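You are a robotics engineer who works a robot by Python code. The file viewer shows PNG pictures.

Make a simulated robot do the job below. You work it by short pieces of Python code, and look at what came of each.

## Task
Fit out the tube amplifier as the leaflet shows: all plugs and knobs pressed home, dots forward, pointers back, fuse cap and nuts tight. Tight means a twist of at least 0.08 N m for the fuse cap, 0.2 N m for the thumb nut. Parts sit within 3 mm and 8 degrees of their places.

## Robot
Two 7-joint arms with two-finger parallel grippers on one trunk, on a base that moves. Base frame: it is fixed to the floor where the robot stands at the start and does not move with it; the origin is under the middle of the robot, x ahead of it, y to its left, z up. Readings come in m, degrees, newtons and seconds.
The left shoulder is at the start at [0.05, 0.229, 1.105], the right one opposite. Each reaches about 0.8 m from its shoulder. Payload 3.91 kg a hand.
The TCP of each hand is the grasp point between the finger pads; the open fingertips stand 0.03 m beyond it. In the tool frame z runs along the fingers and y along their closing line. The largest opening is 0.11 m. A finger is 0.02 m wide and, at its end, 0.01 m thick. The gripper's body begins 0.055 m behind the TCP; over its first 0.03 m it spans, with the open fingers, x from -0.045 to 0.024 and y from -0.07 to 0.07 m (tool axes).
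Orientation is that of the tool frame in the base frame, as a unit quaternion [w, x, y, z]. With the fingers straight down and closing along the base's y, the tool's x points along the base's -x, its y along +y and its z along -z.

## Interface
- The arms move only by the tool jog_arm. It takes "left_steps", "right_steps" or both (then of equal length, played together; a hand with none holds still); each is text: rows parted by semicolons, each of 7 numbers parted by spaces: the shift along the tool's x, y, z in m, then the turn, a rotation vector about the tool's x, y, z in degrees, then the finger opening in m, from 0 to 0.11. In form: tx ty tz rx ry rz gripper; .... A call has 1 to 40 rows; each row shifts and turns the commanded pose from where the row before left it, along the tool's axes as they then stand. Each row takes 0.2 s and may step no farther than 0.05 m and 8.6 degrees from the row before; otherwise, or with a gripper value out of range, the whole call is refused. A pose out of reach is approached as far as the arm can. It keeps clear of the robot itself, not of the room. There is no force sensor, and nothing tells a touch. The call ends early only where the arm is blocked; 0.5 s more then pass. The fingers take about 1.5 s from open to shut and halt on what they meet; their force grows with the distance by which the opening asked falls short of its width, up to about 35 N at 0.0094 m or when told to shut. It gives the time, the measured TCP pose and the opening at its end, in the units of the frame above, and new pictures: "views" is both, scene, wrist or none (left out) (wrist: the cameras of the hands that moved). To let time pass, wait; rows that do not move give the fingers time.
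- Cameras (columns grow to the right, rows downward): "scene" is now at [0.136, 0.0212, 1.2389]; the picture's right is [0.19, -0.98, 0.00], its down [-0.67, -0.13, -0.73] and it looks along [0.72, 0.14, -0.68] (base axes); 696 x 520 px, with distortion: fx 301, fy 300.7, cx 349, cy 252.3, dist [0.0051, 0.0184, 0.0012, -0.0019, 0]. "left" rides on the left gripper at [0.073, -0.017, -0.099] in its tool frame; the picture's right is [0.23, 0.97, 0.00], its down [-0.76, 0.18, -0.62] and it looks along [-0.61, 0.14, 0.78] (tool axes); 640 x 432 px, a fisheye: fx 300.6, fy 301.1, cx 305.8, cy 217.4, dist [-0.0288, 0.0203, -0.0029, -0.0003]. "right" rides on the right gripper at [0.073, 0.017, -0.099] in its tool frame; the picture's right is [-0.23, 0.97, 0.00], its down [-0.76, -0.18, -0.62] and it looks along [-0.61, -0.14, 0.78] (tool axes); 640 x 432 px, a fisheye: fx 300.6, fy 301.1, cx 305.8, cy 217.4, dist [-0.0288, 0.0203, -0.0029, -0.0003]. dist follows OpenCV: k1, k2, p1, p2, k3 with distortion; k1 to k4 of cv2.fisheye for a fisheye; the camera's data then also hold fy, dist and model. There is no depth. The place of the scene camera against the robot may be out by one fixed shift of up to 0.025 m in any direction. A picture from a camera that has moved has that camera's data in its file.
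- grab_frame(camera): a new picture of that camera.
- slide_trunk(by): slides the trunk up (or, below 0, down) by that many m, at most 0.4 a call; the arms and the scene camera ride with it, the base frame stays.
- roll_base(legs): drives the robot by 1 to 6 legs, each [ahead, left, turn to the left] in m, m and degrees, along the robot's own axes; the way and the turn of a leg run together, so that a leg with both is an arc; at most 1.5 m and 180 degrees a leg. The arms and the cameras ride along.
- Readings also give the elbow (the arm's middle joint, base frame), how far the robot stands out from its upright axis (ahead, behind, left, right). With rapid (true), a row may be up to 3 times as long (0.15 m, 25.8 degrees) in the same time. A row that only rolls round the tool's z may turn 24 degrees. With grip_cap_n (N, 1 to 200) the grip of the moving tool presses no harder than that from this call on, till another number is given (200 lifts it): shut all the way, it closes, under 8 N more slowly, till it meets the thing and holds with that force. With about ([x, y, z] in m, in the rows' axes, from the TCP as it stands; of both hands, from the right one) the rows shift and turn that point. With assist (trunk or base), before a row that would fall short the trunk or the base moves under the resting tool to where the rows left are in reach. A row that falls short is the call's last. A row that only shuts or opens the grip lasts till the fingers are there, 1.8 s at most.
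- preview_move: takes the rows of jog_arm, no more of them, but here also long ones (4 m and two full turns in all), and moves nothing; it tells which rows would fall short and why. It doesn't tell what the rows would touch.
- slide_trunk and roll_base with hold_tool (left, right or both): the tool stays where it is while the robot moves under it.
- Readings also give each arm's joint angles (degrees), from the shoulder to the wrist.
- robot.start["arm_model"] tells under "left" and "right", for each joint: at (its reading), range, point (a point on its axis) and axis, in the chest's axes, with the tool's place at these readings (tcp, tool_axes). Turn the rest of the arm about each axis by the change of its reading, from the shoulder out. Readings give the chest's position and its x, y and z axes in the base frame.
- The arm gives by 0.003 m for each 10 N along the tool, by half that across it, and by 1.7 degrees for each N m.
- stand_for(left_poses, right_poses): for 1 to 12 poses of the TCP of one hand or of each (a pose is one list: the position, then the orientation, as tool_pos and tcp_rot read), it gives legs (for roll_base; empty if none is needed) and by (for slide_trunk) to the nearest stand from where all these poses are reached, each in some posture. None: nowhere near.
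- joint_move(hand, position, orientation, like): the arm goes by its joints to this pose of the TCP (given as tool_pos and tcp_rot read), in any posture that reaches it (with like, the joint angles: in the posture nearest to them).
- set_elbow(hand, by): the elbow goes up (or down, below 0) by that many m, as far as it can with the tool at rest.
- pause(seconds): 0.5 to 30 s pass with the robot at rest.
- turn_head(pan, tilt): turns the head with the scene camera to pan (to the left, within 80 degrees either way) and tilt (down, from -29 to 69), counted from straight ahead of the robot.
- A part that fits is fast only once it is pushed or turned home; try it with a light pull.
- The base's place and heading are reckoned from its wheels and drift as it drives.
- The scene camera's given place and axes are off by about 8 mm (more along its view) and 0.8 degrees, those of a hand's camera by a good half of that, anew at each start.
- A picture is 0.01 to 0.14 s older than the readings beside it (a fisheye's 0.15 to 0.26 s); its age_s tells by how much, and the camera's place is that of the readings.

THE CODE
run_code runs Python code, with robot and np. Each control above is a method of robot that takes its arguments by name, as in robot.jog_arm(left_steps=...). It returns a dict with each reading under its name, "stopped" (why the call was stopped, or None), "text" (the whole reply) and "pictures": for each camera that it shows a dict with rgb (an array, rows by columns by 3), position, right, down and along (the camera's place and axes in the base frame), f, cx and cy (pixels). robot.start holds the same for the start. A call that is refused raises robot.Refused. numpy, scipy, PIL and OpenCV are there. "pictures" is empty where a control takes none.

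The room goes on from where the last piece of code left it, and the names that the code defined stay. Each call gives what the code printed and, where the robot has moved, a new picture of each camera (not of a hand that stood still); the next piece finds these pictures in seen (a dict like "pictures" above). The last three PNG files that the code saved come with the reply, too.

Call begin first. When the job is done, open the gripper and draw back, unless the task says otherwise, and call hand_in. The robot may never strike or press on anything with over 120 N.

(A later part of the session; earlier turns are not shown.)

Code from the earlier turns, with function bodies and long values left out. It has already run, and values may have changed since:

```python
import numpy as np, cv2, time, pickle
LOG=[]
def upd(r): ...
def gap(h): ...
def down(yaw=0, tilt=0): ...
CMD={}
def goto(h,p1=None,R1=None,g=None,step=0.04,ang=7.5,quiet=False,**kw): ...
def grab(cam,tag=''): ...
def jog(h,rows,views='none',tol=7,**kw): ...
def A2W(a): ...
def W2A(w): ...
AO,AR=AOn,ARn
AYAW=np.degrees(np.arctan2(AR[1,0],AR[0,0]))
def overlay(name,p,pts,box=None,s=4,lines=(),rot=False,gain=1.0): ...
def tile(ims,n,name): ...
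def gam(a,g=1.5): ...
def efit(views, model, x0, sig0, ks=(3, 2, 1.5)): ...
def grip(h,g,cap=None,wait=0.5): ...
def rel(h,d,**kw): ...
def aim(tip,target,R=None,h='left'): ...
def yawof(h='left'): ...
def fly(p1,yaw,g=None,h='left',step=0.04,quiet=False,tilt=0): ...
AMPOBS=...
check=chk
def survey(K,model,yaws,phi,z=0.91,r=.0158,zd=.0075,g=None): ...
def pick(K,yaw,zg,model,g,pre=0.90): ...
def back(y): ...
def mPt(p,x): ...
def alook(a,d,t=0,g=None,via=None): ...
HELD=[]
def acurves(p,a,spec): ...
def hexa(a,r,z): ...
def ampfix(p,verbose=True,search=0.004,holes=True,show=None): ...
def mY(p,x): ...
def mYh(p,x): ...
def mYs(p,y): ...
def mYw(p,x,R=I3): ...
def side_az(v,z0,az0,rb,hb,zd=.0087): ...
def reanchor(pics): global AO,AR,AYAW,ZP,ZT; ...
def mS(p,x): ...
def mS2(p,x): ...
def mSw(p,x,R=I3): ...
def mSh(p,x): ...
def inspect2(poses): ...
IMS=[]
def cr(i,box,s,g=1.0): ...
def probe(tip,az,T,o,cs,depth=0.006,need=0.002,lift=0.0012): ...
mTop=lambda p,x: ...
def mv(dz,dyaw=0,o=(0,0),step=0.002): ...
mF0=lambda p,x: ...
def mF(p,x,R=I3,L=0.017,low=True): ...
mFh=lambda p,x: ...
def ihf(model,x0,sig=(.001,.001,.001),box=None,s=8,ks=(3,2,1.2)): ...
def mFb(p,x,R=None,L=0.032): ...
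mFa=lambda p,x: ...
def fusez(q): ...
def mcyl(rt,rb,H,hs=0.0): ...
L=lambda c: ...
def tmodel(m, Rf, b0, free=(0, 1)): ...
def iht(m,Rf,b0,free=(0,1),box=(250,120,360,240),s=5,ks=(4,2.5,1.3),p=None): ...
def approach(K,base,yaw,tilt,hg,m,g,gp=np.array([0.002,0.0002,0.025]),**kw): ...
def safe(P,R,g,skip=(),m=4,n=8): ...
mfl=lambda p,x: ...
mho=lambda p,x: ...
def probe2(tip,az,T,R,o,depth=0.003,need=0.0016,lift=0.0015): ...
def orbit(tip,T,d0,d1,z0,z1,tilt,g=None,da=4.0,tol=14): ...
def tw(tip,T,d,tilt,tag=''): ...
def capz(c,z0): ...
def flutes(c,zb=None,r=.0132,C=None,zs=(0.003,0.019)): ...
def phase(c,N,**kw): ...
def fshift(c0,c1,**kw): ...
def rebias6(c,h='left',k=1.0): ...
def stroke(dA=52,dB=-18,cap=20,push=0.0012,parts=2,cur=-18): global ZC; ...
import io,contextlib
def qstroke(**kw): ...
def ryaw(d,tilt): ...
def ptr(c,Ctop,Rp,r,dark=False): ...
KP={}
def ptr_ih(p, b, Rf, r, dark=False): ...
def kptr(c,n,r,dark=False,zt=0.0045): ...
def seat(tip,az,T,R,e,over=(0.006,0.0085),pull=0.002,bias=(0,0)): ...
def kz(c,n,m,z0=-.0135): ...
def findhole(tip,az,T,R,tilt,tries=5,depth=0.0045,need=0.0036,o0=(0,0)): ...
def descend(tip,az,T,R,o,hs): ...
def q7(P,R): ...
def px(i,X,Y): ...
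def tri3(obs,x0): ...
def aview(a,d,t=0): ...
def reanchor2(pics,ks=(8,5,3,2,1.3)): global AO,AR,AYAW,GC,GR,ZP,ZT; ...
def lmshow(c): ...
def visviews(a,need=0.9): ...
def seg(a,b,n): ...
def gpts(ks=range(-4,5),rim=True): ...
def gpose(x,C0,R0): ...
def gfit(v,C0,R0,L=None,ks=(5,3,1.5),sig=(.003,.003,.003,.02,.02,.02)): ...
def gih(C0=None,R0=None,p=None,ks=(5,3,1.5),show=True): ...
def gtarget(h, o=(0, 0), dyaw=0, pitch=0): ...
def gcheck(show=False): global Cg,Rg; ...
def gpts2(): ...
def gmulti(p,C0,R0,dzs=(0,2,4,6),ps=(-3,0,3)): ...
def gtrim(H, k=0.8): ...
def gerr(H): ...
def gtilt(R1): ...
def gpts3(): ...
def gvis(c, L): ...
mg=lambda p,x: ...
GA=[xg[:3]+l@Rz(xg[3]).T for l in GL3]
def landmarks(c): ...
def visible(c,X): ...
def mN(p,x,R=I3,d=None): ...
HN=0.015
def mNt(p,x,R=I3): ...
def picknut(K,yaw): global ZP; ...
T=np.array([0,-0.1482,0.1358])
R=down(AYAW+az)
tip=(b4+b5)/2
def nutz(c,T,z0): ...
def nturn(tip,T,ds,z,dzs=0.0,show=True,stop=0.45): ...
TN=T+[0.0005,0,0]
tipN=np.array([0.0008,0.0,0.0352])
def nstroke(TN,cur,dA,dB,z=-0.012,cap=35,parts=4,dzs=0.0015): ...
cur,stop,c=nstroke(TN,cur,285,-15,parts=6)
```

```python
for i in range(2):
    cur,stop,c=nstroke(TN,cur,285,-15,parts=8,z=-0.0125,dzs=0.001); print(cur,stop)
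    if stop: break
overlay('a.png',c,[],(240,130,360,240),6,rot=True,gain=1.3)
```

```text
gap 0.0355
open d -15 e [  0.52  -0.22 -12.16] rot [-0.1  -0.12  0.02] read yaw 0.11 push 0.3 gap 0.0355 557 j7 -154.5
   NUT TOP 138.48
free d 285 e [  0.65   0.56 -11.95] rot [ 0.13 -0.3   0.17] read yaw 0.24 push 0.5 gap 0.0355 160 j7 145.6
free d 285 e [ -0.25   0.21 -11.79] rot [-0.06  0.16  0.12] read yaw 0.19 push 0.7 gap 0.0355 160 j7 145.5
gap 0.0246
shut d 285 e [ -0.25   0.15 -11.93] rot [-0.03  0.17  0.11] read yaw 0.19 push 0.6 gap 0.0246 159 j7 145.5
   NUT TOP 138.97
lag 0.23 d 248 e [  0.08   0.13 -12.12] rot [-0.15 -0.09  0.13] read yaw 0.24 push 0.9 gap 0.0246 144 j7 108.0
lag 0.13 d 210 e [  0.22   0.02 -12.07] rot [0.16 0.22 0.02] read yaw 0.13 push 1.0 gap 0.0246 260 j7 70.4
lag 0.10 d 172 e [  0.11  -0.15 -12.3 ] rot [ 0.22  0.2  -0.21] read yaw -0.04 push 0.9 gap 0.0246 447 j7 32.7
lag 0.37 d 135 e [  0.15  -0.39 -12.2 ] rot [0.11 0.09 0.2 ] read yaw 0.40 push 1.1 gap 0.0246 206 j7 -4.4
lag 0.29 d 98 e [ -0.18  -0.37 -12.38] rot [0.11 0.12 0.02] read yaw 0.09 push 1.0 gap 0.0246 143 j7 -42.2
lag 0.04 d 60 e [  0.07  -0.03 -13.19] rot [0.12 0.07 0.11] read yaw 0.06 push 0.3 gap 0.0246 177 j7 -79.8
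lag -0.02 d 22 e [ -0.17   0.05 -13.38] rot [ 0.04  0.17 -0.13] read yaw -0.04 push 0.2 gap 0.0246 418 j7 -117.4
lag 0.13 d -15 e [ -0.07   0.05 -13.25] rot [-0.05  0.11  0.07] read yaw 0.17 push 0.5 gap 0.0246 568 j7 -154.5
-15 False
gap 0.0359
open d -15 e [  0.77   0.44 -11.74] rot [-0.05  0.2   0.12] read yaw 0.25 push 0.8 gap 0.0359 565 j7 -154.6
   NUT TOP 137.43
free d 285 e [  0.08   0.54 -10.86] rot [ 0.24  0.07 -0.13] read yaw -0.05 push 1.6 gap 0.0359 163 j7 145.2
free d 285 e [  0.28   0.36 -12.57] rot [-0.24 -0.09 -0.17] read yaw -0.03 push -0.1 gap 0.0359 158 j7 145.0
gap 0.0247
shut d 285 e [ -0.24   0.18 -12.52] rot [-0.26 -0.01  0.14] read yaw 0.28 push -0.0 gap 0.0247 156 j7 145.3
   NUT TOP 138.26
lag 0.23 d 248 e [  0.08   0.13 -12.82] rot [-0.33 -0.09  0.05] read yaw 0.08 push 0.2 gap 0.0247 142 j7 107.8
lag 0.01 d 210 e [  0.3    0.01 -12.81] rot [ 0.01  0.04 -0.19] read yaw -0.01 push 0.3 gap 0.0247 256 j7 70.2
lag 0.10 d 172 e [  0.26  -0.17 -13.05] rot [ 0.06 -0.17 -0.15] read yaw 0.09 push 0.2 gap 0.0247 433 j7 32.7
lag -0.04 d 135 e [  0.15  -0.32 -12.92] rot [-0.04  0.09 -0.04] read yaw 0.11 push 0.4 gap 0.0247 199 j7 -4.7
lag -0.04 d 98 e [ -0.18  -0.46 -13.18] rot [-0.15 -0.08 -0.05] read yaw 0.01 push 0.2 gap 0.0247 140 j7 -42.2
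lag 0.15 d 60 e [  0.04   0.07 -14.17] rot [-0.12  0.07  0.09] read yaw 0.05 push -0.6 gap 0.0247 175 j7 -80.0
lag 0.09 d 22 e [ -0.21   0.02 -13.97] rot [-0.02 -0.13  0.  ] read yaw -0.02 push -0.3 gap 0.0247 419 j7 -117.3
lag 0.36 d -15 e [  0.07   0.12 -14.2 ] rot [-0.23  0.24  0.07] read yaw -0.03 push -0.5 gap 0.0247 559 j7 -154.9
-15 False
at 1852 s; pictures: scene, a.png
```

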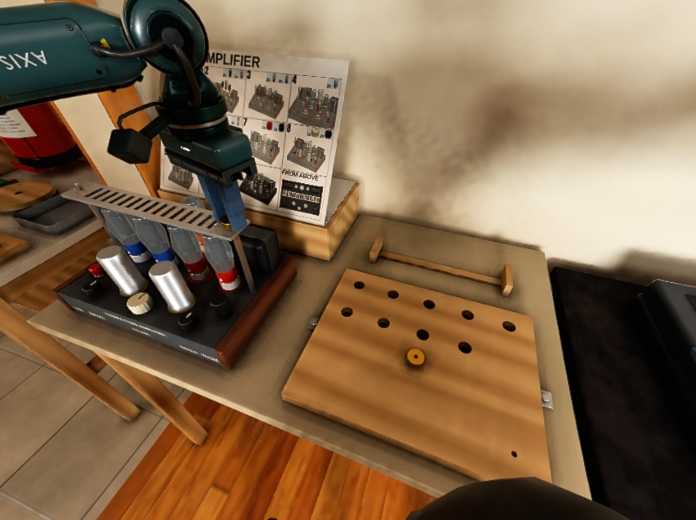

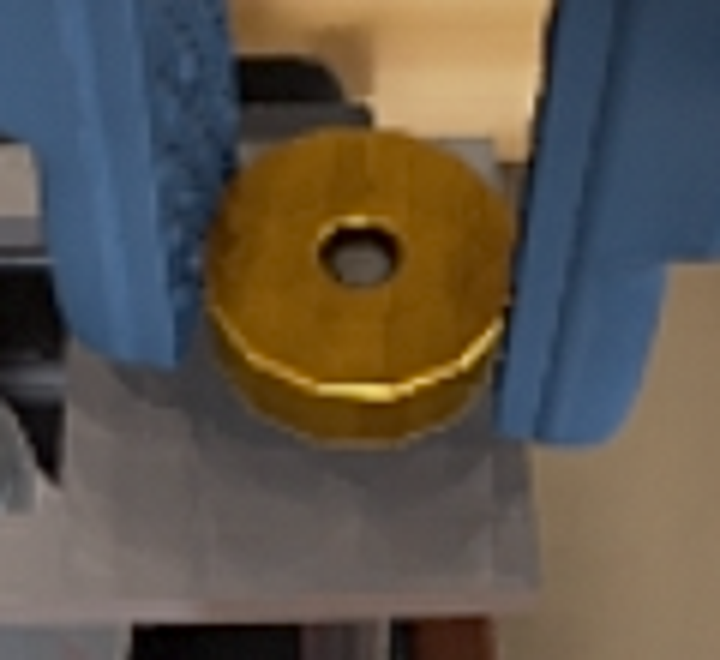

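```python
def qn(*a,**kw):
    buf=io.StringIO()
    try:
        with contextlib.redirect_stdout(buf): r=nstroke(*a,**kw)
    except BaseException:
        print(buf.getvalue()); raise
    L=buf.getvalue().strip().split('\n'); print([l.strip() for l in L if 'NUT' in l]); print(' '.join(l.split()[1] for l in L if l.startswith('lag'))); print('\n'.join(L[-2:])); return r
for i in range(3):
    cur,stop,c=qn(TN,cur,285,-15,parts=8,z=-0.0132,dzs=0.001); print(cur,stop)
    if stop: break
overlay('a.png',c,[],(240,130,360,240),6,rot=True,gain=1.3)
```

```text
['NUT TOP 136.49', 'NUT TOP 138.26']
0.54 0.35 0.32
lag 0.35 d 210 e [  0.21   0.07 -13.24] rot [ 0.18 -0.28  0.19] read yaw 0.05 push 0.6 gap 0.0247 257 j7 70.4
lag 0.32 d 172 e [ -0.55  -0.2  -13.33] rot [ 0.16 -0.3   0.28] read yaw 0.21 push 0.6 gap 0.0244 429 j7 33.1
172.5 True
at 1868 s; pictures: scene, left, a.png
```

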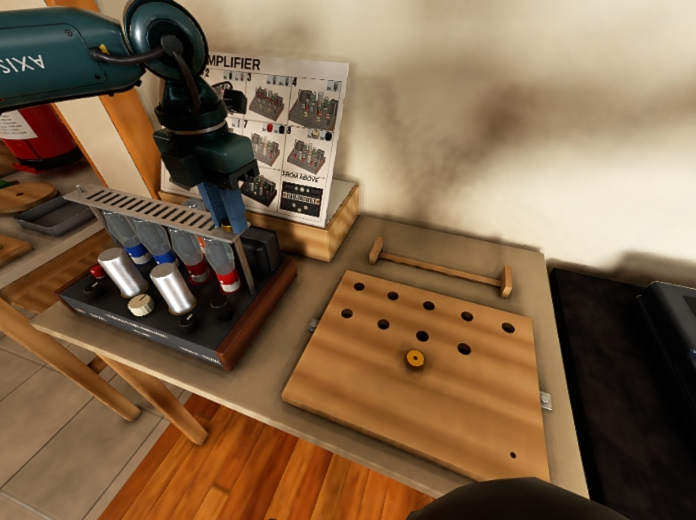

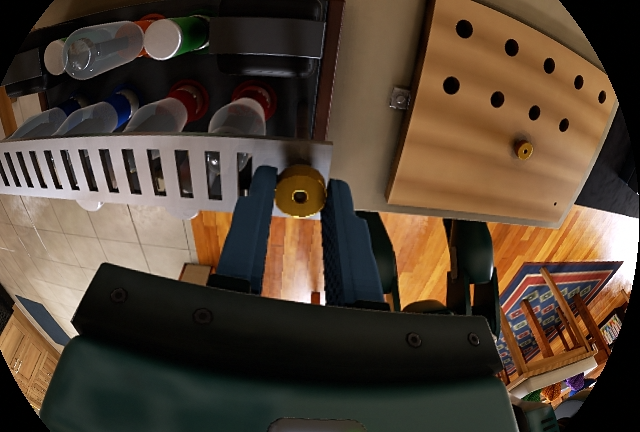

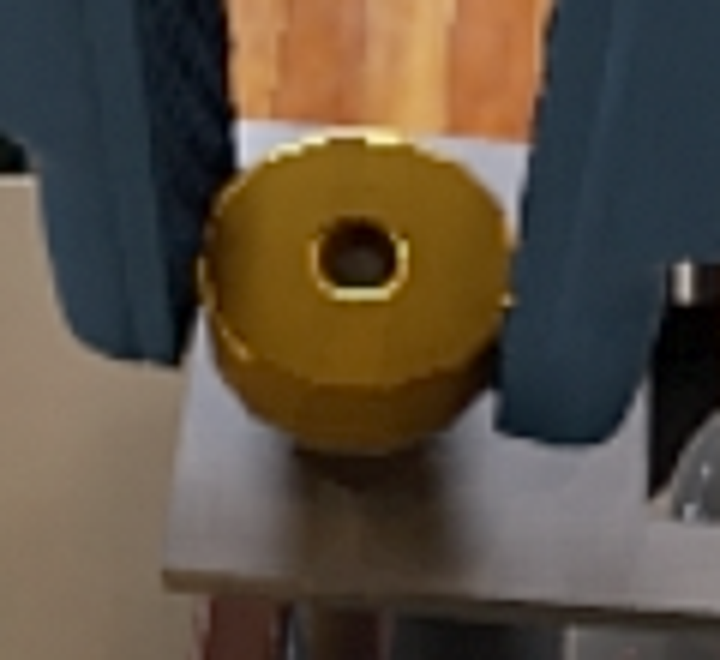

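```python
def tighten(TN,d0,n,z,step=5):
    rec=[]; d=d0; ims=[]
    for i in range(n):
        orbit(tipN,TN,d,d-step,z,z,0,da=2.6); d-=step; rec.append((round(float(ryaw(d,0)),2),round(gap('left')*1000,1)))
        if i%3==0: ims.append(overlay(None,grab('left'),[],(262,158,338,230),5,rot=True,gain=1.5))
    print(rec); l1=ryaw(d,0); grip('left',0.036,wait=0.9); l2=ryaw(d,0); print('spring-back %.2f deg = %.2f N m'%(l1-l2,(l1-l2)/1.7)); tile(ims,5,'a.png'); return d
cur=tighten(TN,172.5,14,-0.0135)
```

```text
[(0.67, 24.4), (0.52, 24.4), (0.66, 24.5), (0.51, 24.7), (0.5, 24.7), (0.46, 24.7), (0.28, 24.7), (0.67, 24.4), (0.23, 24.4), (0.49, 24.4), (0.62, 24.4), (0.31, 24.3), (0.26, 24.6), (0.63, 24.6)]
gap 0.0358
spring-back 0.65 deg = 0.38 N m
at 1880 s; pictures: scene, left, a.png
```

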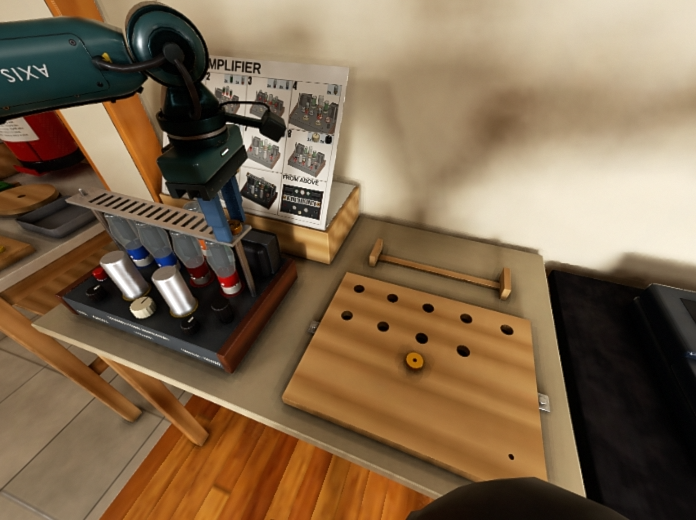

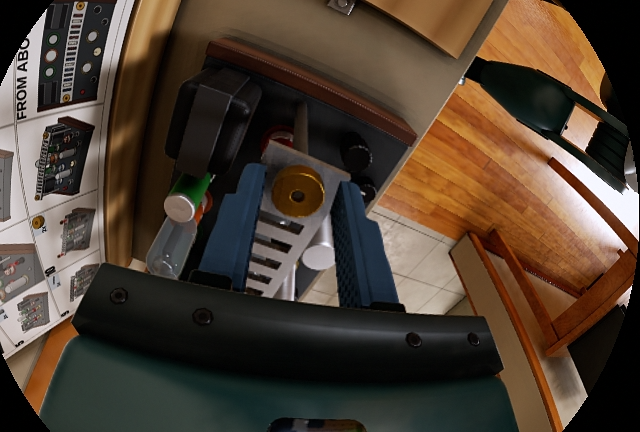

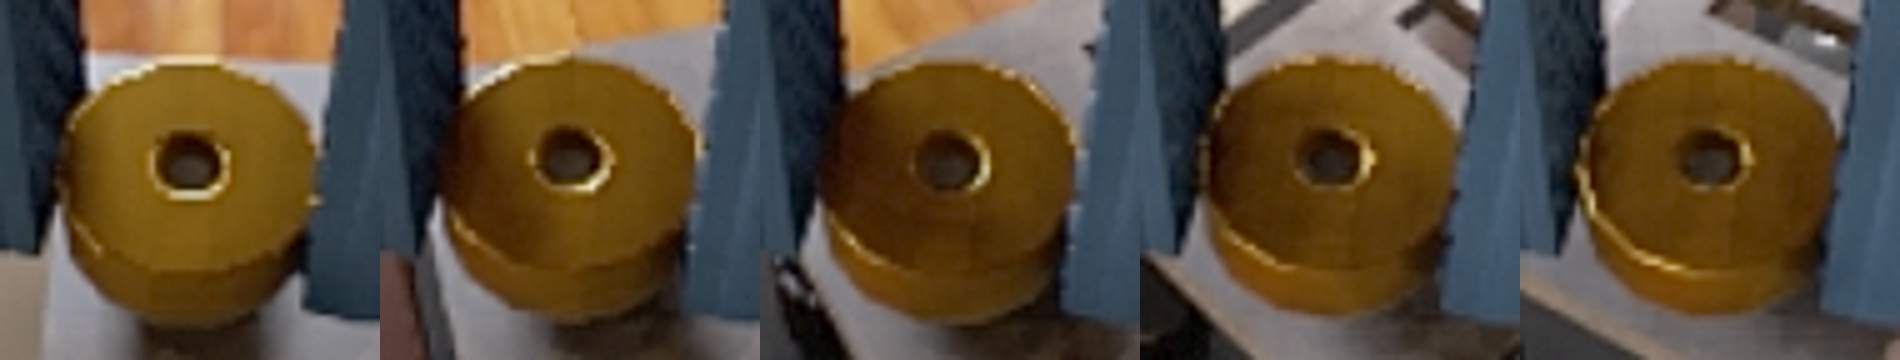

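```python
HELD.clear(); rel('left',[0,0,0.03],quiet=True,step=0.008); upd(robot.pause(seconds=0.5)); c=ampfix(grab('left')); print('nut top',nutz(c,TN,0.1375)*1000)
AMPOBS['nR']=((0,-.148),[(.013,.124,.138)])
rel('left',[0,0,0.025],quiet=True); fly([0.62,0.12,1.02],80,quiet=True); IMS.clear()
KP['N2'][2]=0.7738; Rf,b,b3=picknut('N2',80)
tip=b3.copy(); HELD[:]=[(.0135,.018,.036)]
rel('left',[0,0,1.03-CMD['left'][0][2]],quiet=True,step=0.02)
az=300; T=np.array([0.0003,0.1482,0.1358]); R=down(AYAW+az)
fly([0.62,0.2,1.04],160,quiet=True,step=0.03); fly([0.66,0.42,1.04],240,step=0.03); fly(aim(tip,T+[0,0,0.045],R),AYAW+az,step=0.02)
cs=[]
for hh in (0.02,0.006):
    goto('left',aim(tip,T+[0,0,hh],R),R,quiet=True,step=0.008); p,c,e=check(tip,az,T); cs.append(c); print(c['n'],c['rms'],c['dx'].round(4)); rebias6(c,k=0.8 if hh>0.01 else 0.5)
_,b4=iht(mNt,Rf,b3,free=(0,1,2),p=p); _,b5=iht(mNt,Rf,b4,free=(0,1,2)); tip=(b4+b5)/2
tile([overlay(None,c,[],(220,40,400,250),4,rot=True,gain=1.3,lines=acurves(c,T,[('c',.002,0,-180,180)])+[A2W(l) for l in GA]) for c in cs],3,'a.png')
```

```text
used [] 203 med 0.30 dx [-1.5 -0.1 -0.8] [ 0.06 -0.13 -0.01]
nut top 136.8072651601819
[(np.float64(5.0), 'finger', 'tray'), (np.float64(90.0), 'body', 'tray'), (np.float64(116.0), 'cam', 'tray')]
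in hand [-0.01 -0.04 36.11] shift [-0.01 -0.24] 0.19 113 gap 0.0398
gap 0.0245
in hand [ 0.5   0.07 36.11] shift [0.51 0.11] 0.2 111 gap 0.0245
in hand [ 0.48  0.09 36.11] shift [-0.03  0.02] 0.18 115 gap 0.0245
in hand [-0.83  0.28 38.05] shift [-1.31  0.19 -1.93] 0.2 116 gap 0.0245
at [0.6598 0.4218 1.0395] yaw 240.0 q [103.3, 68.9, -85.7, 93.1, -83.7, 106.4, 85.9]
at [0.7127 0.5685 1.0308] yaw 290.3 q [104.4, 60.9, -88.8, 52.8, -92.8, 105.4, 102.2]
tip-target mm [-0.33  0.04 18.66] yaw err -0.17 lean [0.08 0.05] | cmd-actual z 1.3
294 0.25158988114857506 [-0.0003 -0.0004 -0.0005 -0.      0.0008 -0.0003]
tip-target mm [-0.26 -0.03  5.95] yaw err 0.32 lean [0.13 0.02] | cmd-actual z 0.1
275 0.21234990688329694 [-0.0004 -0.     -0.0005 -0.0005  0.0002  0.0001]
in hand [-0.03 -0.15 36.67] shift [ 0.81 -0.43  1.38] 0.17 116 gap 0.0245
in hand [ 0.05 -0.17 36.55] shift [ 0.07 -0.02  0.12] 0.17 116 gap 0.0245
at 1907 s; pictures: scene, left, a.png
```

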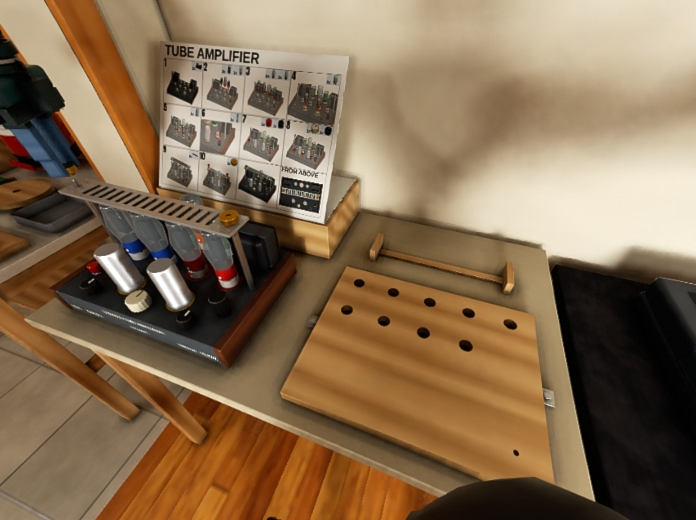

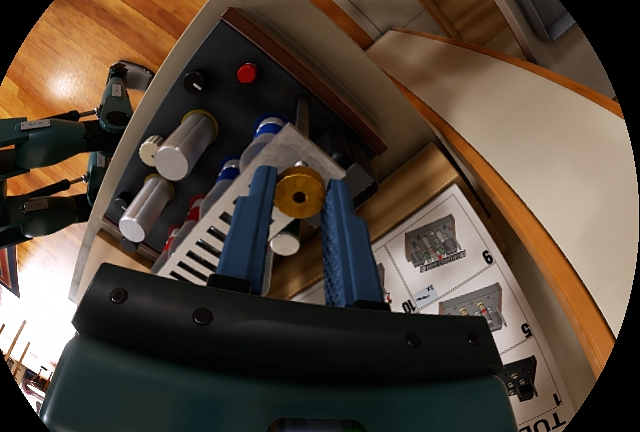

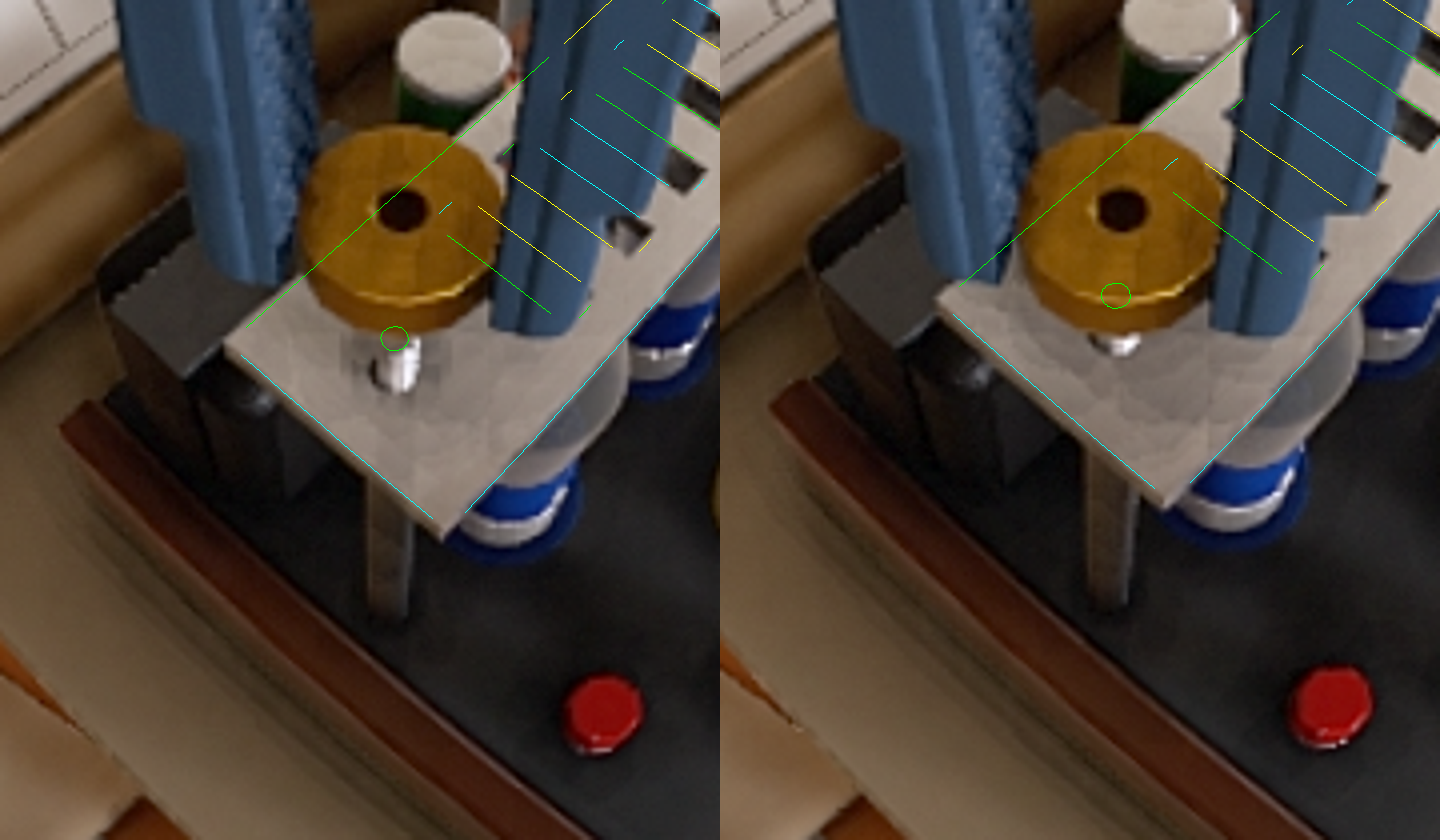

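```python
T=np.array([-0.0001,0.148,0.1358]); tip=np.array([0.0004,-0.00015,0.0362]); IMS.clear()
ok,e,c=probe2(tip,az,T,R,(0,0),depth=0.004,need=0.003,lift=0.003); print(ok); assert ok
_,bref=iht(mNt,Rf,tip,free=(0,1),p=LOG[-2])
for hh in (-0.006,-0.008,-0.0095,-0.011,-0.012):
    goto('left',aim(tip,T+[0,0,hh],R),R,quiet=True,step=0.001,tol=14); p,c,e=check(tip,az,T); _,bb=iht(mNt,Rf,tip,free=(0,1),p=p)
    if e[2]-hh>0.0014 or np.linalg.norm(bb-bref)>0.0006: break
print('nut top',nutz(c,T,0.141)*1000)
```

```text
tip-target mm [-0.16  0.04  3.5 ] yaw err 0.29 lean [0.18 0.06] | cmd-actual z -0.5
tip-target mm [-0.85  0.47 -3.41] yaw err 0.30 lean [0.09 0.14] | cmd-actual z -0.6
  => at [-0.85  0.47 -3.41] dlean [-0.09  0.08]
True
in hand [ 0.28 -0.21 36.2 ] shift [-0.12 -0.06] 0.19 115 gap 0.0245
tip-target mm [-0.44  0.56 -5.09] yaw err 0.26 lean [0.09 0.21] | cmd-actual z -0.9
in hand [ 0.27 -0.24 36.2 ] shift [-0.13 -0.09] 0.18 116 gap 0.0245
tip-target mm [-0.9   0.4  -7.59] yaw err 0.37 lean [-0.02  0.15] | cmd-actual z -0.4
in hand [ 0.28 -0.23 36.2 ] shift [-0.12 -0.08] 0.2 116 gap 0.0245
tip-target mm [-0.49  0.51 -8.97] yaw err 0.39 lean [0.   0.13] | cmd-actual z -0.5
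in hand [ 0.38 -0.25 36.2 ] shift [-0.02 -0.1 ] 0.2 115 gap 0.0245
tip-target mm [-0.5   0.44 -8.97] yaw err 0.40 lean [-0.02  0.09] | cmd-actual z -2.0
in hand [ 0.38 -0.25 36.2 ] shift [-0.02 -0.1 ] 0.23 115 gap 0.0245
nut top 140.8157445890087
at 1914 s; pictures: scene, left
```

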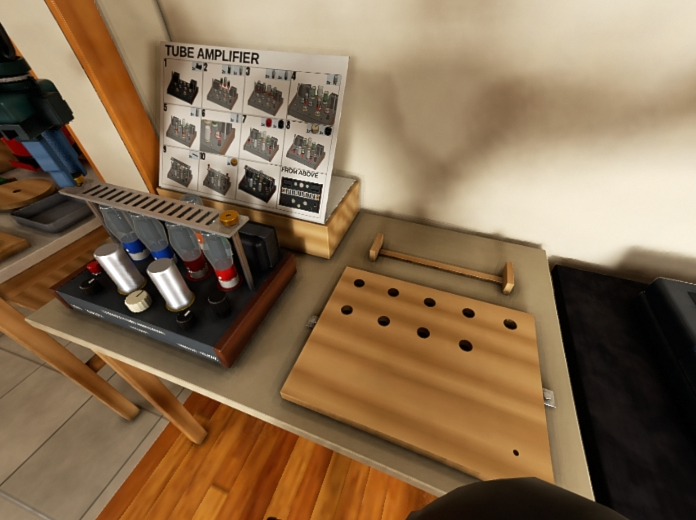

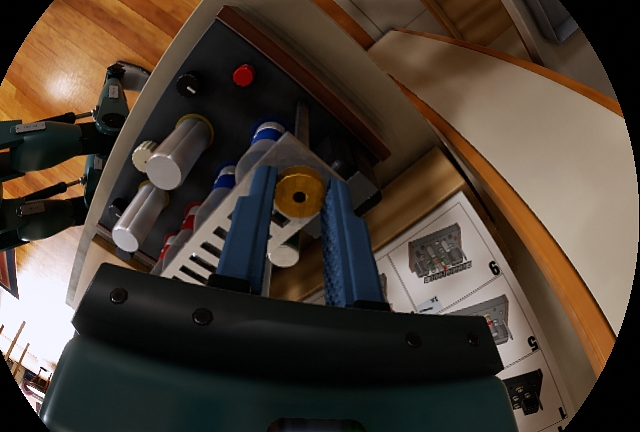

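```python
tipL=np.array([-0.0002,-0.0002,0.0362]); TL=T.copy()
out=nturn(tipL,TL,[300,260,190,120,45],-0.0102,0.001)
print(np.mean([e for c,e,r in out],0)*1000)
```

```text
d 260 e [-0.6  -0.1  -8.66] rot [-0.04 -0.09  0.04] read yaw -0.00 push 1.7 gap 0.0245 114 j7 64.3
      nut top 141.46
 d 190 e [-0.65 -0.14 -9.3 ] rot [ 0.22 -0.35 -0.07] read yaw -0.05 push 1.2 gap 0.0245 467 j7 -5.7
      nut top 142.17
 d 120 e [-0.4   0.02 -9.44] rot [-0.04 -0.47 -0.03] read yaw -0.13 push 1.3 gap 0.0245 244 j7 -75.8
      nut top 140.72
 d 45 e [-0.37 -0.29 -9.32] rot [-0.09 -0.69 -0.17] read yaw -0.29 push 1.6 gap 0.0245 180 j7 -150.9
      nut top 139.74
[-0.5055 -0.127  -9.1798]
at 1929 s; pictures: scene, left
```

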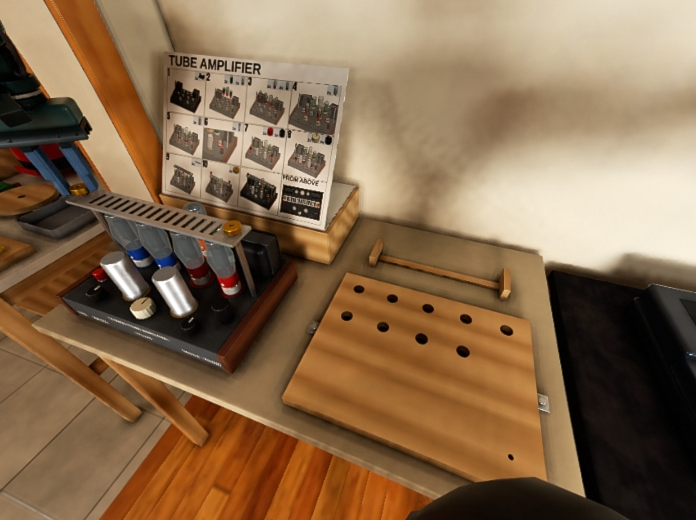

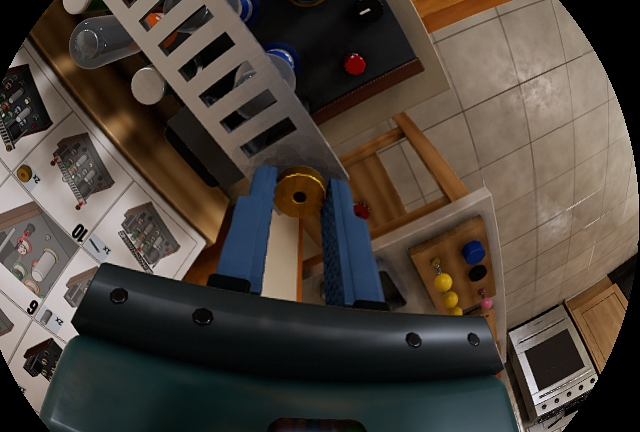

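```python
TL=T+[-0.0005,-0.0001,0]; cur=45
for i in range(3):
    cur,stop,c=qn(TL,cur,345,45,parts=6,z=-0.0118-0.0004*i,dzs=0.0012); print(cur,stop)
    if stop: break
overlay('a.png',c,[],(240,130,360,240),6,rot=True,gain=1.3)
```

```text
['NUT TOP 140.50', 'NUT TOP 140.55']
-0.24 0.17 -0.11 -0.30 -0.05 0.12
lag -0.05 d 95 e [ -0.04  -0.5  -12.81] rot [ 0.05 -0.12  0.12] read yaw 0.05 push 0.2 gap 0.0248 140 j7 -100.8
lag 0.12 d 45 e [ -0.49  -0.45 -12.42] rot [-0.03 -0.32  0.34] read yaw 0.22 push 0.8 gap 0.0248 175 j7 -150.6
45 False
['NUT TOP 139.75', 'NUT TOP 139.81']
-0.15 -0.09 0.01 -0.04 -0.21 0.26
lag -0.21 d 95 e [ -0.06  -0.08 -13.59] rot [ 0.02  0.07 -0.  ] read yaw -0.14 push -0.2 gap 0.0245 133 j7 -101.2
lag 0.26 d 45 e [ -0.2   -0.14 -13.17] rot [ 0.08 -0.21  0.27] read yaw 0.18 push 0.4 gap 0.0245 174 j7 -150.9
45 False
['NUT TOP 138.75', 'NUT TOP 138.69']
0.01 -0.34 0.12 0.07 0.11 -0.25
lag 0.11 d 95 e [ -0.1    0.08 -13.21] rot [-0.   -0.04  0.11] read yaw 0.09 push 0.6 gap 0.0244 138 j7 -101.2
lag -0.25 d 45 e [ -0.07  -0.04 -12.76] rot [ 0.02 -0.31 -0.09] read yaw -0.18 push 1.2 gap 0.0244 174 j7 -151.3
45 False
at 2000 s; pictures: scene, left, a.png
```

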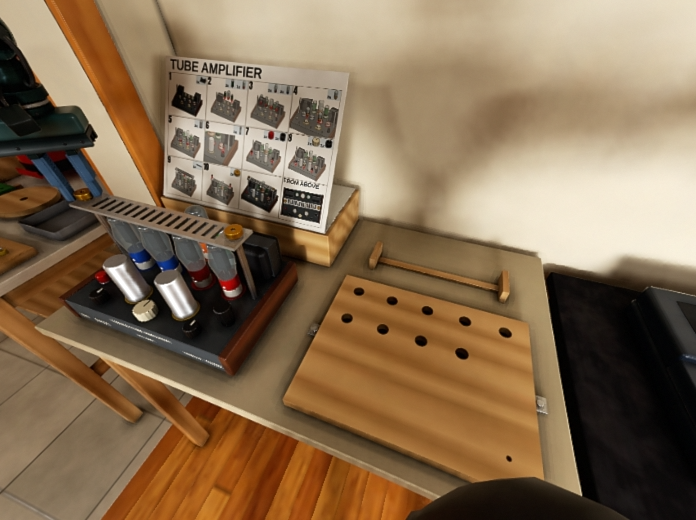

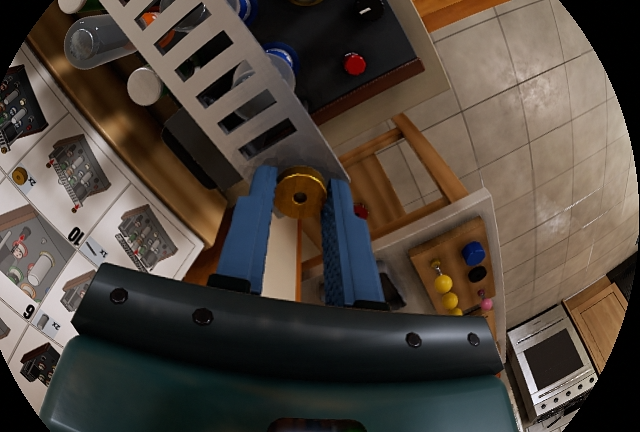

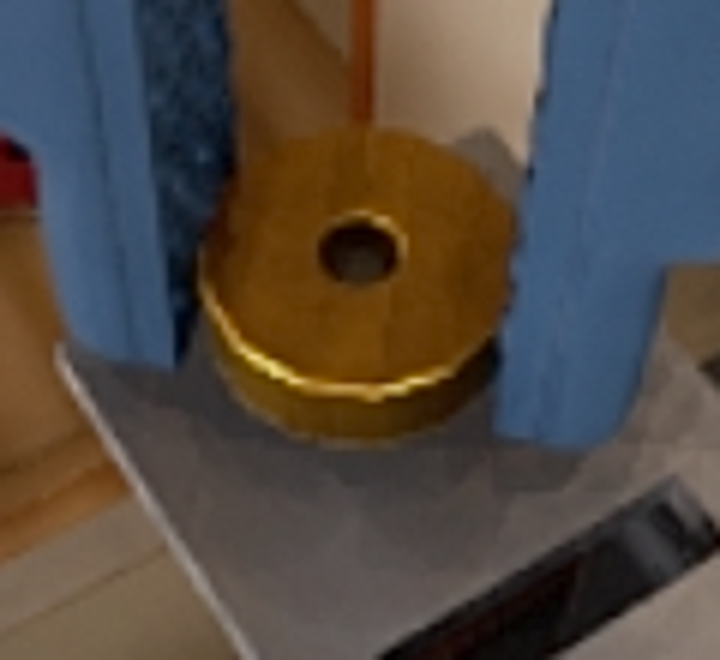

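```python
for i in range(3):
    cur,stop,c=qn(TL,cur,345,45,parts=8,z=-0.0132,dzs=0.0008); print(cur,stop)
    if stop: break
overlay('a.png',c,[],(240,130,360,240),6,rot=True,gain=1.3)
```

```text
['NUT TOP 137.76', 'NUT TOP 138.05']
-0.19 -0.08 -0.31 0.12 -0.18 -0.22 -0.17 0.12
lag -0.17 d 82 e [  0.09   0.09 -13.99] rot [ 0.08 -0.21 -0.14] read yaw -0.22 push 0.2 gap 0.0248 143 j7 -113.9
lag 0.12 d 45 e [ -0.03  -0.04 -13.68] rot [-0.14 -0.3   0.21] read yaw 0.07 push 0.6 gap 0.0248 172 j7 -151.1
45 False
['NUT TOP 137.01', 'NUT TOP 139.21']
0.38 0.33 0.05 0.58
lag 0.05 d 232 e [ -0.09  -0.32 -13.15] rot [ 0.19  0.06 -0.15] read yaw -0.05 push 0.7 gap 0.0246 136 j7 36.6
lag 0.58 d 195 e [ -0.7   -0.46 -13.62] rot [0.21 0.06 0.35] read yaw 0.23 push 0.3 gap 0.0245 425 j7 -0.7
195.0 True
at 2044 s; pictures: scene, left, a.png
```

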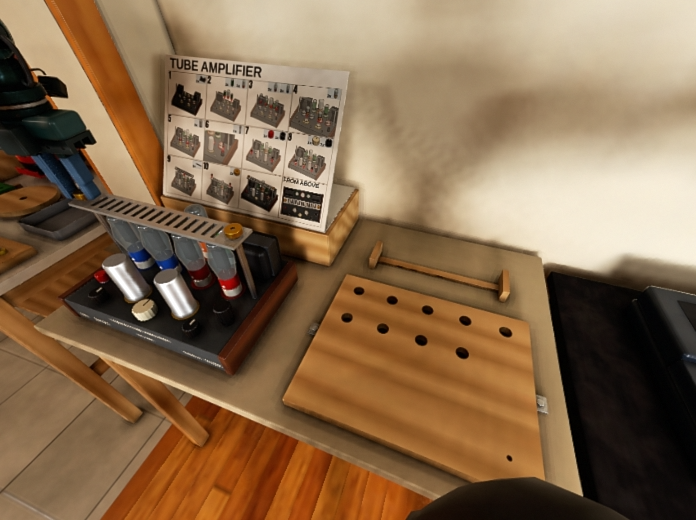

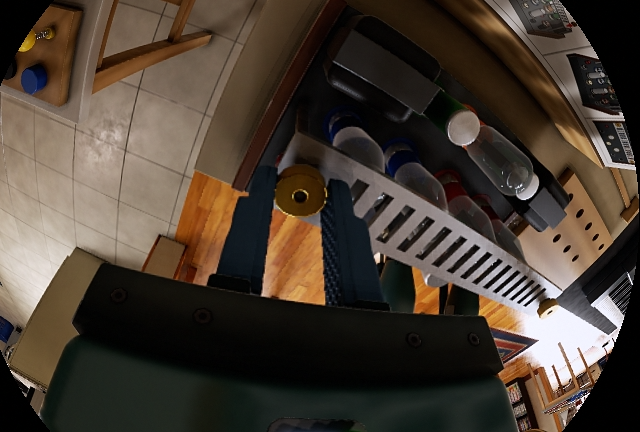

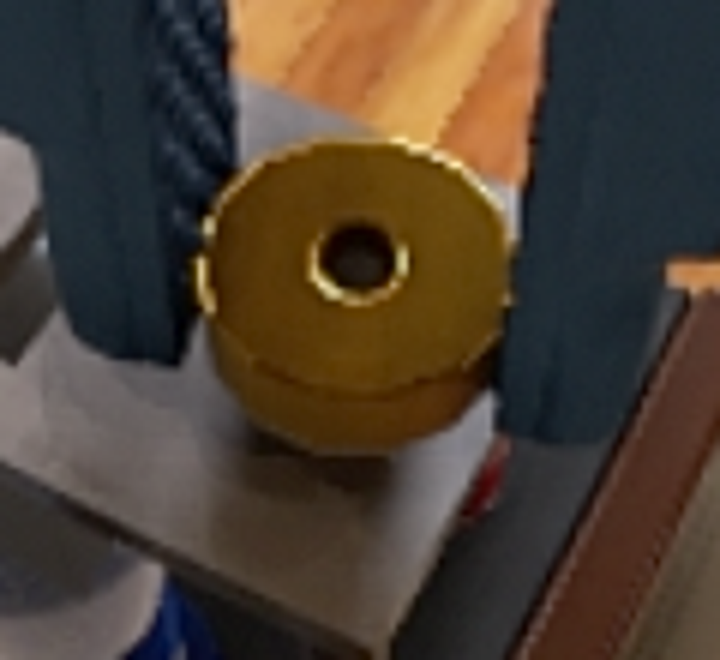

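```python
cur=tighten(TL,195,14,-0.0135)
c,e,r=tw(tipN,TL,cur,0,'open'); print('nut top',nutz(c,TL,0.1375)*1000)
```

```text
[(0.65, 24.5), (0.72, 24.5), (-0.14, 24.5), (0.37, 24.5), (0.51, 24.6), (0.36, 24.4), (0.3, 24.4), (0.54, 24.4), (0.22, 24.4), (0.43, 24.5), (0.7, 24.9), (0.37, 24.9), (0.24, 25.0), (0.05, 24.7)]
gap 0.0354
spring-back -0.10 deg = -0.06 N m
open d 125 e [ -0.66  -1.3  -13.51] rot [ 0.25 -0.34  0.14] read yaw 0.10 push -0.0 gap 0.0354 264 j7 -70.6
nut top 136.94654356181383
at 2055 s; pictures: scene, left, a.png
```

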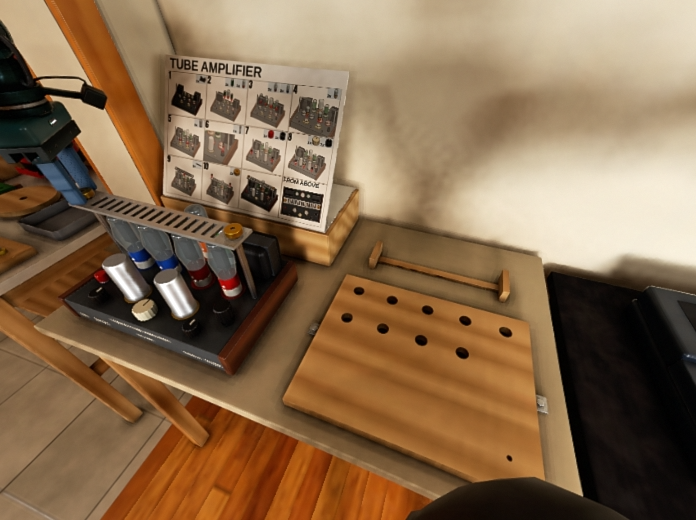

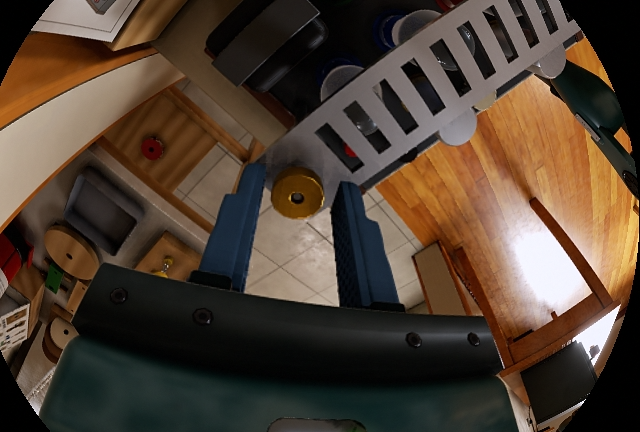

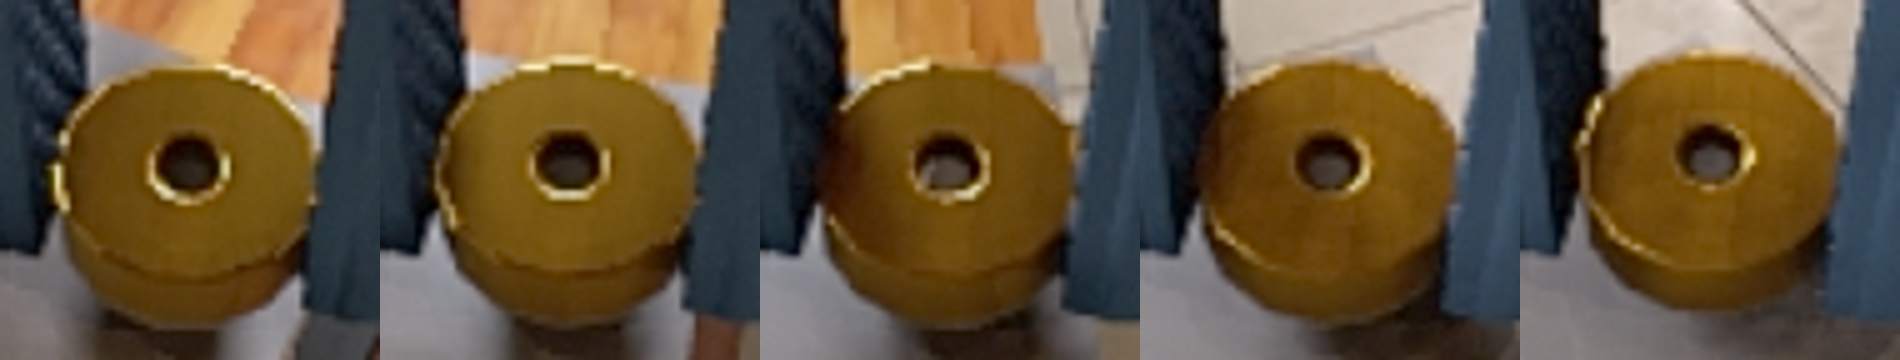

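```python
z=-0.0135
R0=CMD['left'][1]; dA=215; n=int(np.ceil((dA-cur)/20)); jog('left',[[0,0,0,0,0,-(dA-cur)/n,0.036]]*n); cur=dA
c,e,r=tw(tipN,TL,dA,0,'free'); rebias6(c,k=0.8); orbit(tipN,TL,dA,dA,z,z,0); c,e,r=tw(tipN,TL,dA,0,'free')
l0=ryaw(dA,0)
grip('left',0.0,cap=35,wait=1.1); c,e,r=tw(tipN,TL,dA,0,'shut'); print('l0',l0,'shut',ryaw(dA,0))
rec=[]; d=dA; ims=[]
for i in range(10):
    orbit(tipN,TL,d,d-2,z,z,0,da=2.6); d-=2; rec.append((round(float(ryaw(d,0)),2),round(gap('left')*1000,1)))
    if i%2==0: ims.append(overlay(None,grab('left'),[],(262,158,338,230),5,rot=True,gain=1.5))
cur=d; print(rec); tile(ims,5,'a.png')
```

```text
free d 215 e [ -0.15   0.04 -13.98] rot [ 0.11 -0.05  0.04] read yaw -0.12 push -0.5 gap 0.0354 197 j7 18.9
free d 215 e [  0.24  -0.63 -12.79] rot [ 0.1  -0.05 -0.08] read yaw -0.13 push 0.7 gap 0.0354 193 j7 19.0
gap 0.0248
shut d 215 e [ -0.05  -0.01 -12.61] rot [ 0.12  0.02 -0.04] read yaw -0.14 push 0.9 gap 0.0248 197 j7 19.0
l0 -0.19767531052158194 shut -0.19767524460774558
[(0.39, 24.8), (0.41, 24.8), (0.07, 24.4), (0.22, 24.4), (0.13, 24.8), (0.4, 24.8), (0.1, 24.8), (0.37, 24.8), (0.41, 24.8), (0.35, 24.8)]
at 2066 s; pictures: scene, left, a.png
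```

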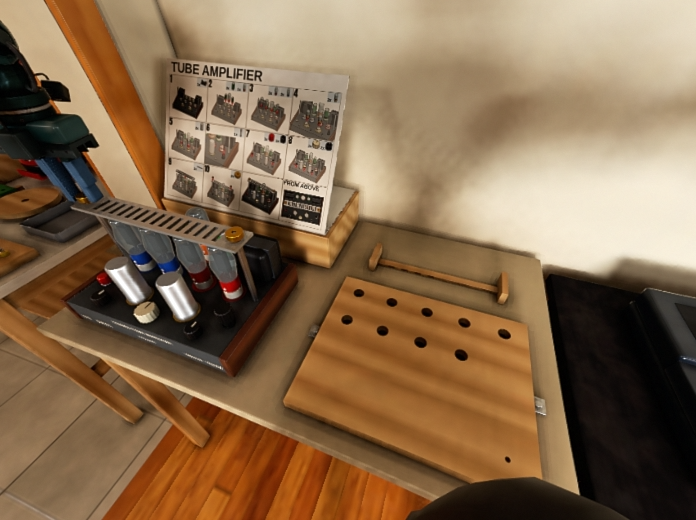

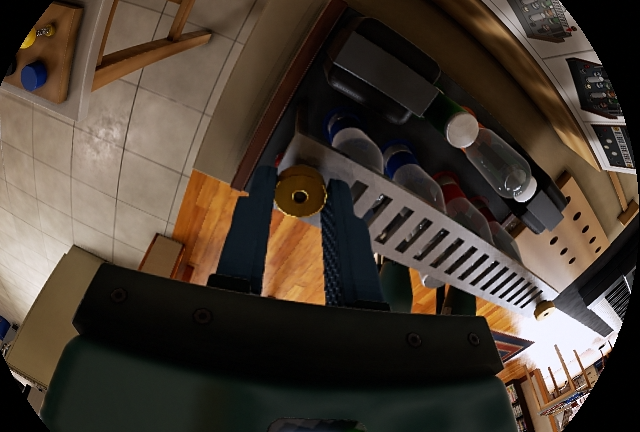

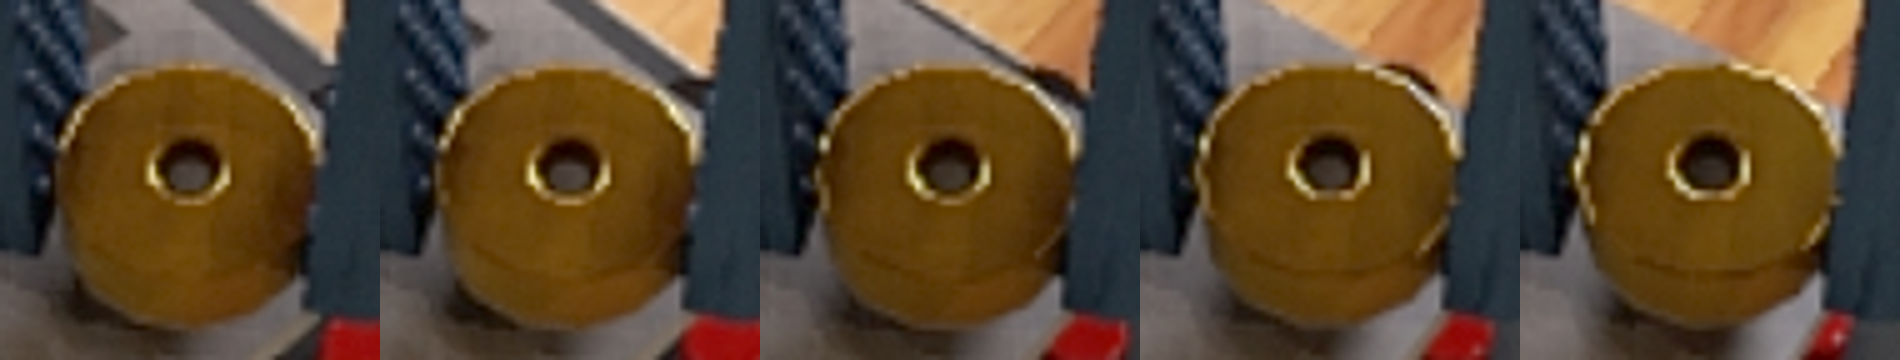

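```python
l1=ryaw(cur,0); grip('left',0.036,wait=0.9); l2=ryaw(cur,0); print('l1 %.2f l2 %.2f spring-back %.2f deg = %.2f N m'%(l1,l2,l1-l2,(l1-l2)/1.7))
c,e,r=tw(tipN,TL,cur,0,'open'); print('nut top',nutz(c,TL,0.1375)*1000)
```

```text
gap 0.0356
l1 0.35 l2 -0.22 spring-back 0.57 deg = 0.34 N m
open d 195 e [ -0.03  -0.25 -12.95] rot [ 0.14  0.08 -0.11] read yaw -0.18 push 0.6 gap 0.0356 426 j7 -1.3
nut top 137.6626677933629
at 2068 s; pictures: scene, left
```

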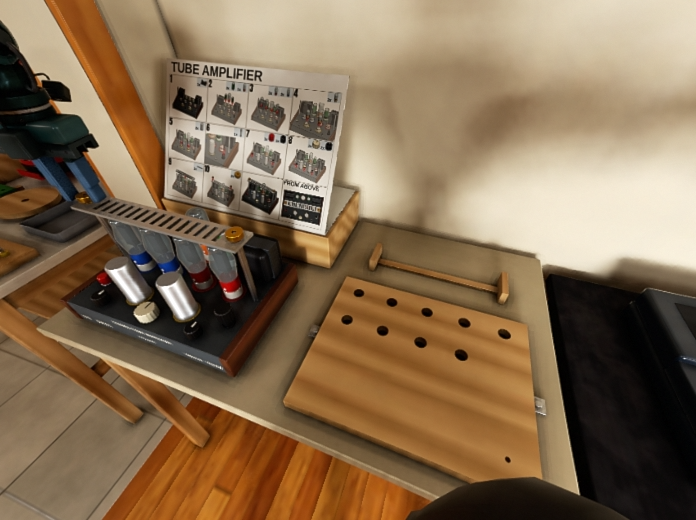

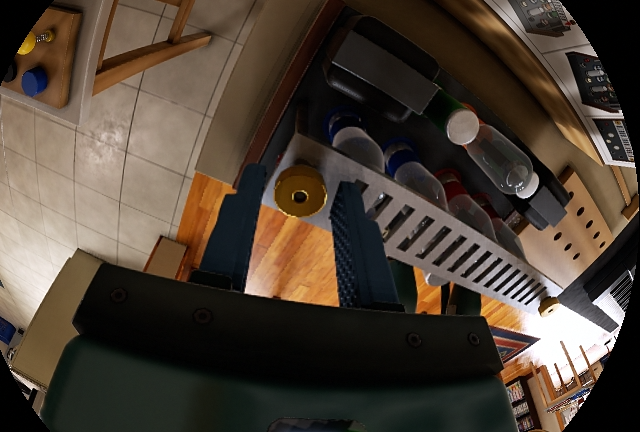

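```python
HELD.clear()
rel('left',[0,0,0.03],step=0.008)
print(CMD['left'][0])
p=CMD['left'][0].copy()
rel('left',[0,0,1.05-p[2]],step=0.015)
print(CMD['left'][0], yawof()-AYAW)
print(W2A(CMD['left'][0]))
```

```text
left at [0.7127 0.5666 1.0035] err mm [ 0.2 -0.6  1.5] deg [-0.12  0.11 -0.22] gap 0.0356
[0.7125 0.5672 1.002 ]
left at [0.7146 0.5671 1.0506] err mm [ 2.1 -0.1  0.6] deg [-0.13  0.22 -0.22] gap 0.0356
[0.7125 0.5672 1.05  ] -164.99999999999997
[-0.0014  0.1477  0.2355]
at 2070 s; pictures: scene, left
```

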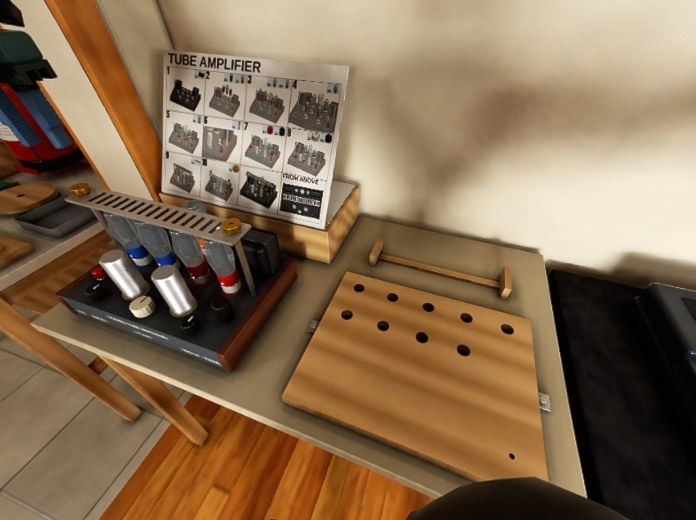

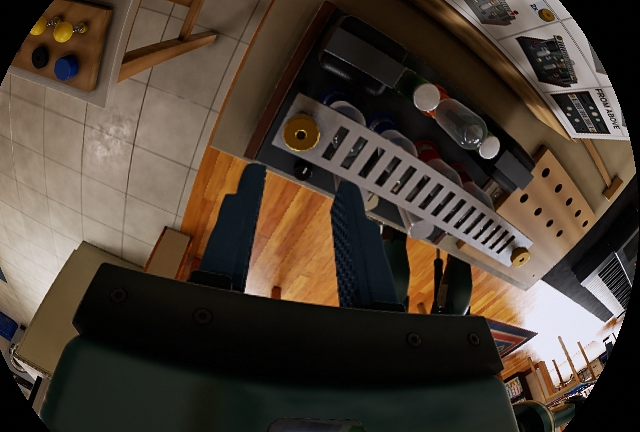

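```python
n=5; jog('left',[[0,0,0,0,0,-(95-195)/n,0.036]]*n); print(yawof()-AYAW)
c1=aview([-20,60,235],90)
from PIL import Image
Image.fromarray(gam(c1['rgb']) if 'rgb' in c1 else c1).resize((1280,864),Image.LANCZOS).save('a.png')
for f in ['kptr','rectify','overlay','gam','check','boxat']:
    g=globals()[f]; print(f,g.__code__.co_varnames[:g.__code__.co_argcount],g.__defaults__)
```

```text
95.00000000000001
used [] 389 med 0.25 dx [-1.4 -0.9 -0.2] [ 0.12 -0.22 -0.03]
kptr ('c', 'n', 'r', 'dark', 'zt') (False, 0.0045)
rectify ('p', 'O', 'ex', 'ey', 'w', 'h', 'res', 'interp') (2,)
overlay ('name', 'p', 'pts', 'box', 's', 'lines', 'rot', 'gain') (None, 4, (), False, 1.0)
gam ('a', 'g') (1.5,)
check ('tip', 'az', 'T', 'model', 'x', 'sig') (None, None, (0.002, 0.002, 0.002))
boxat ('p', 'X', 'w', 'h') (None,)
at 2073 s; pictures: scene, left, a.png
```

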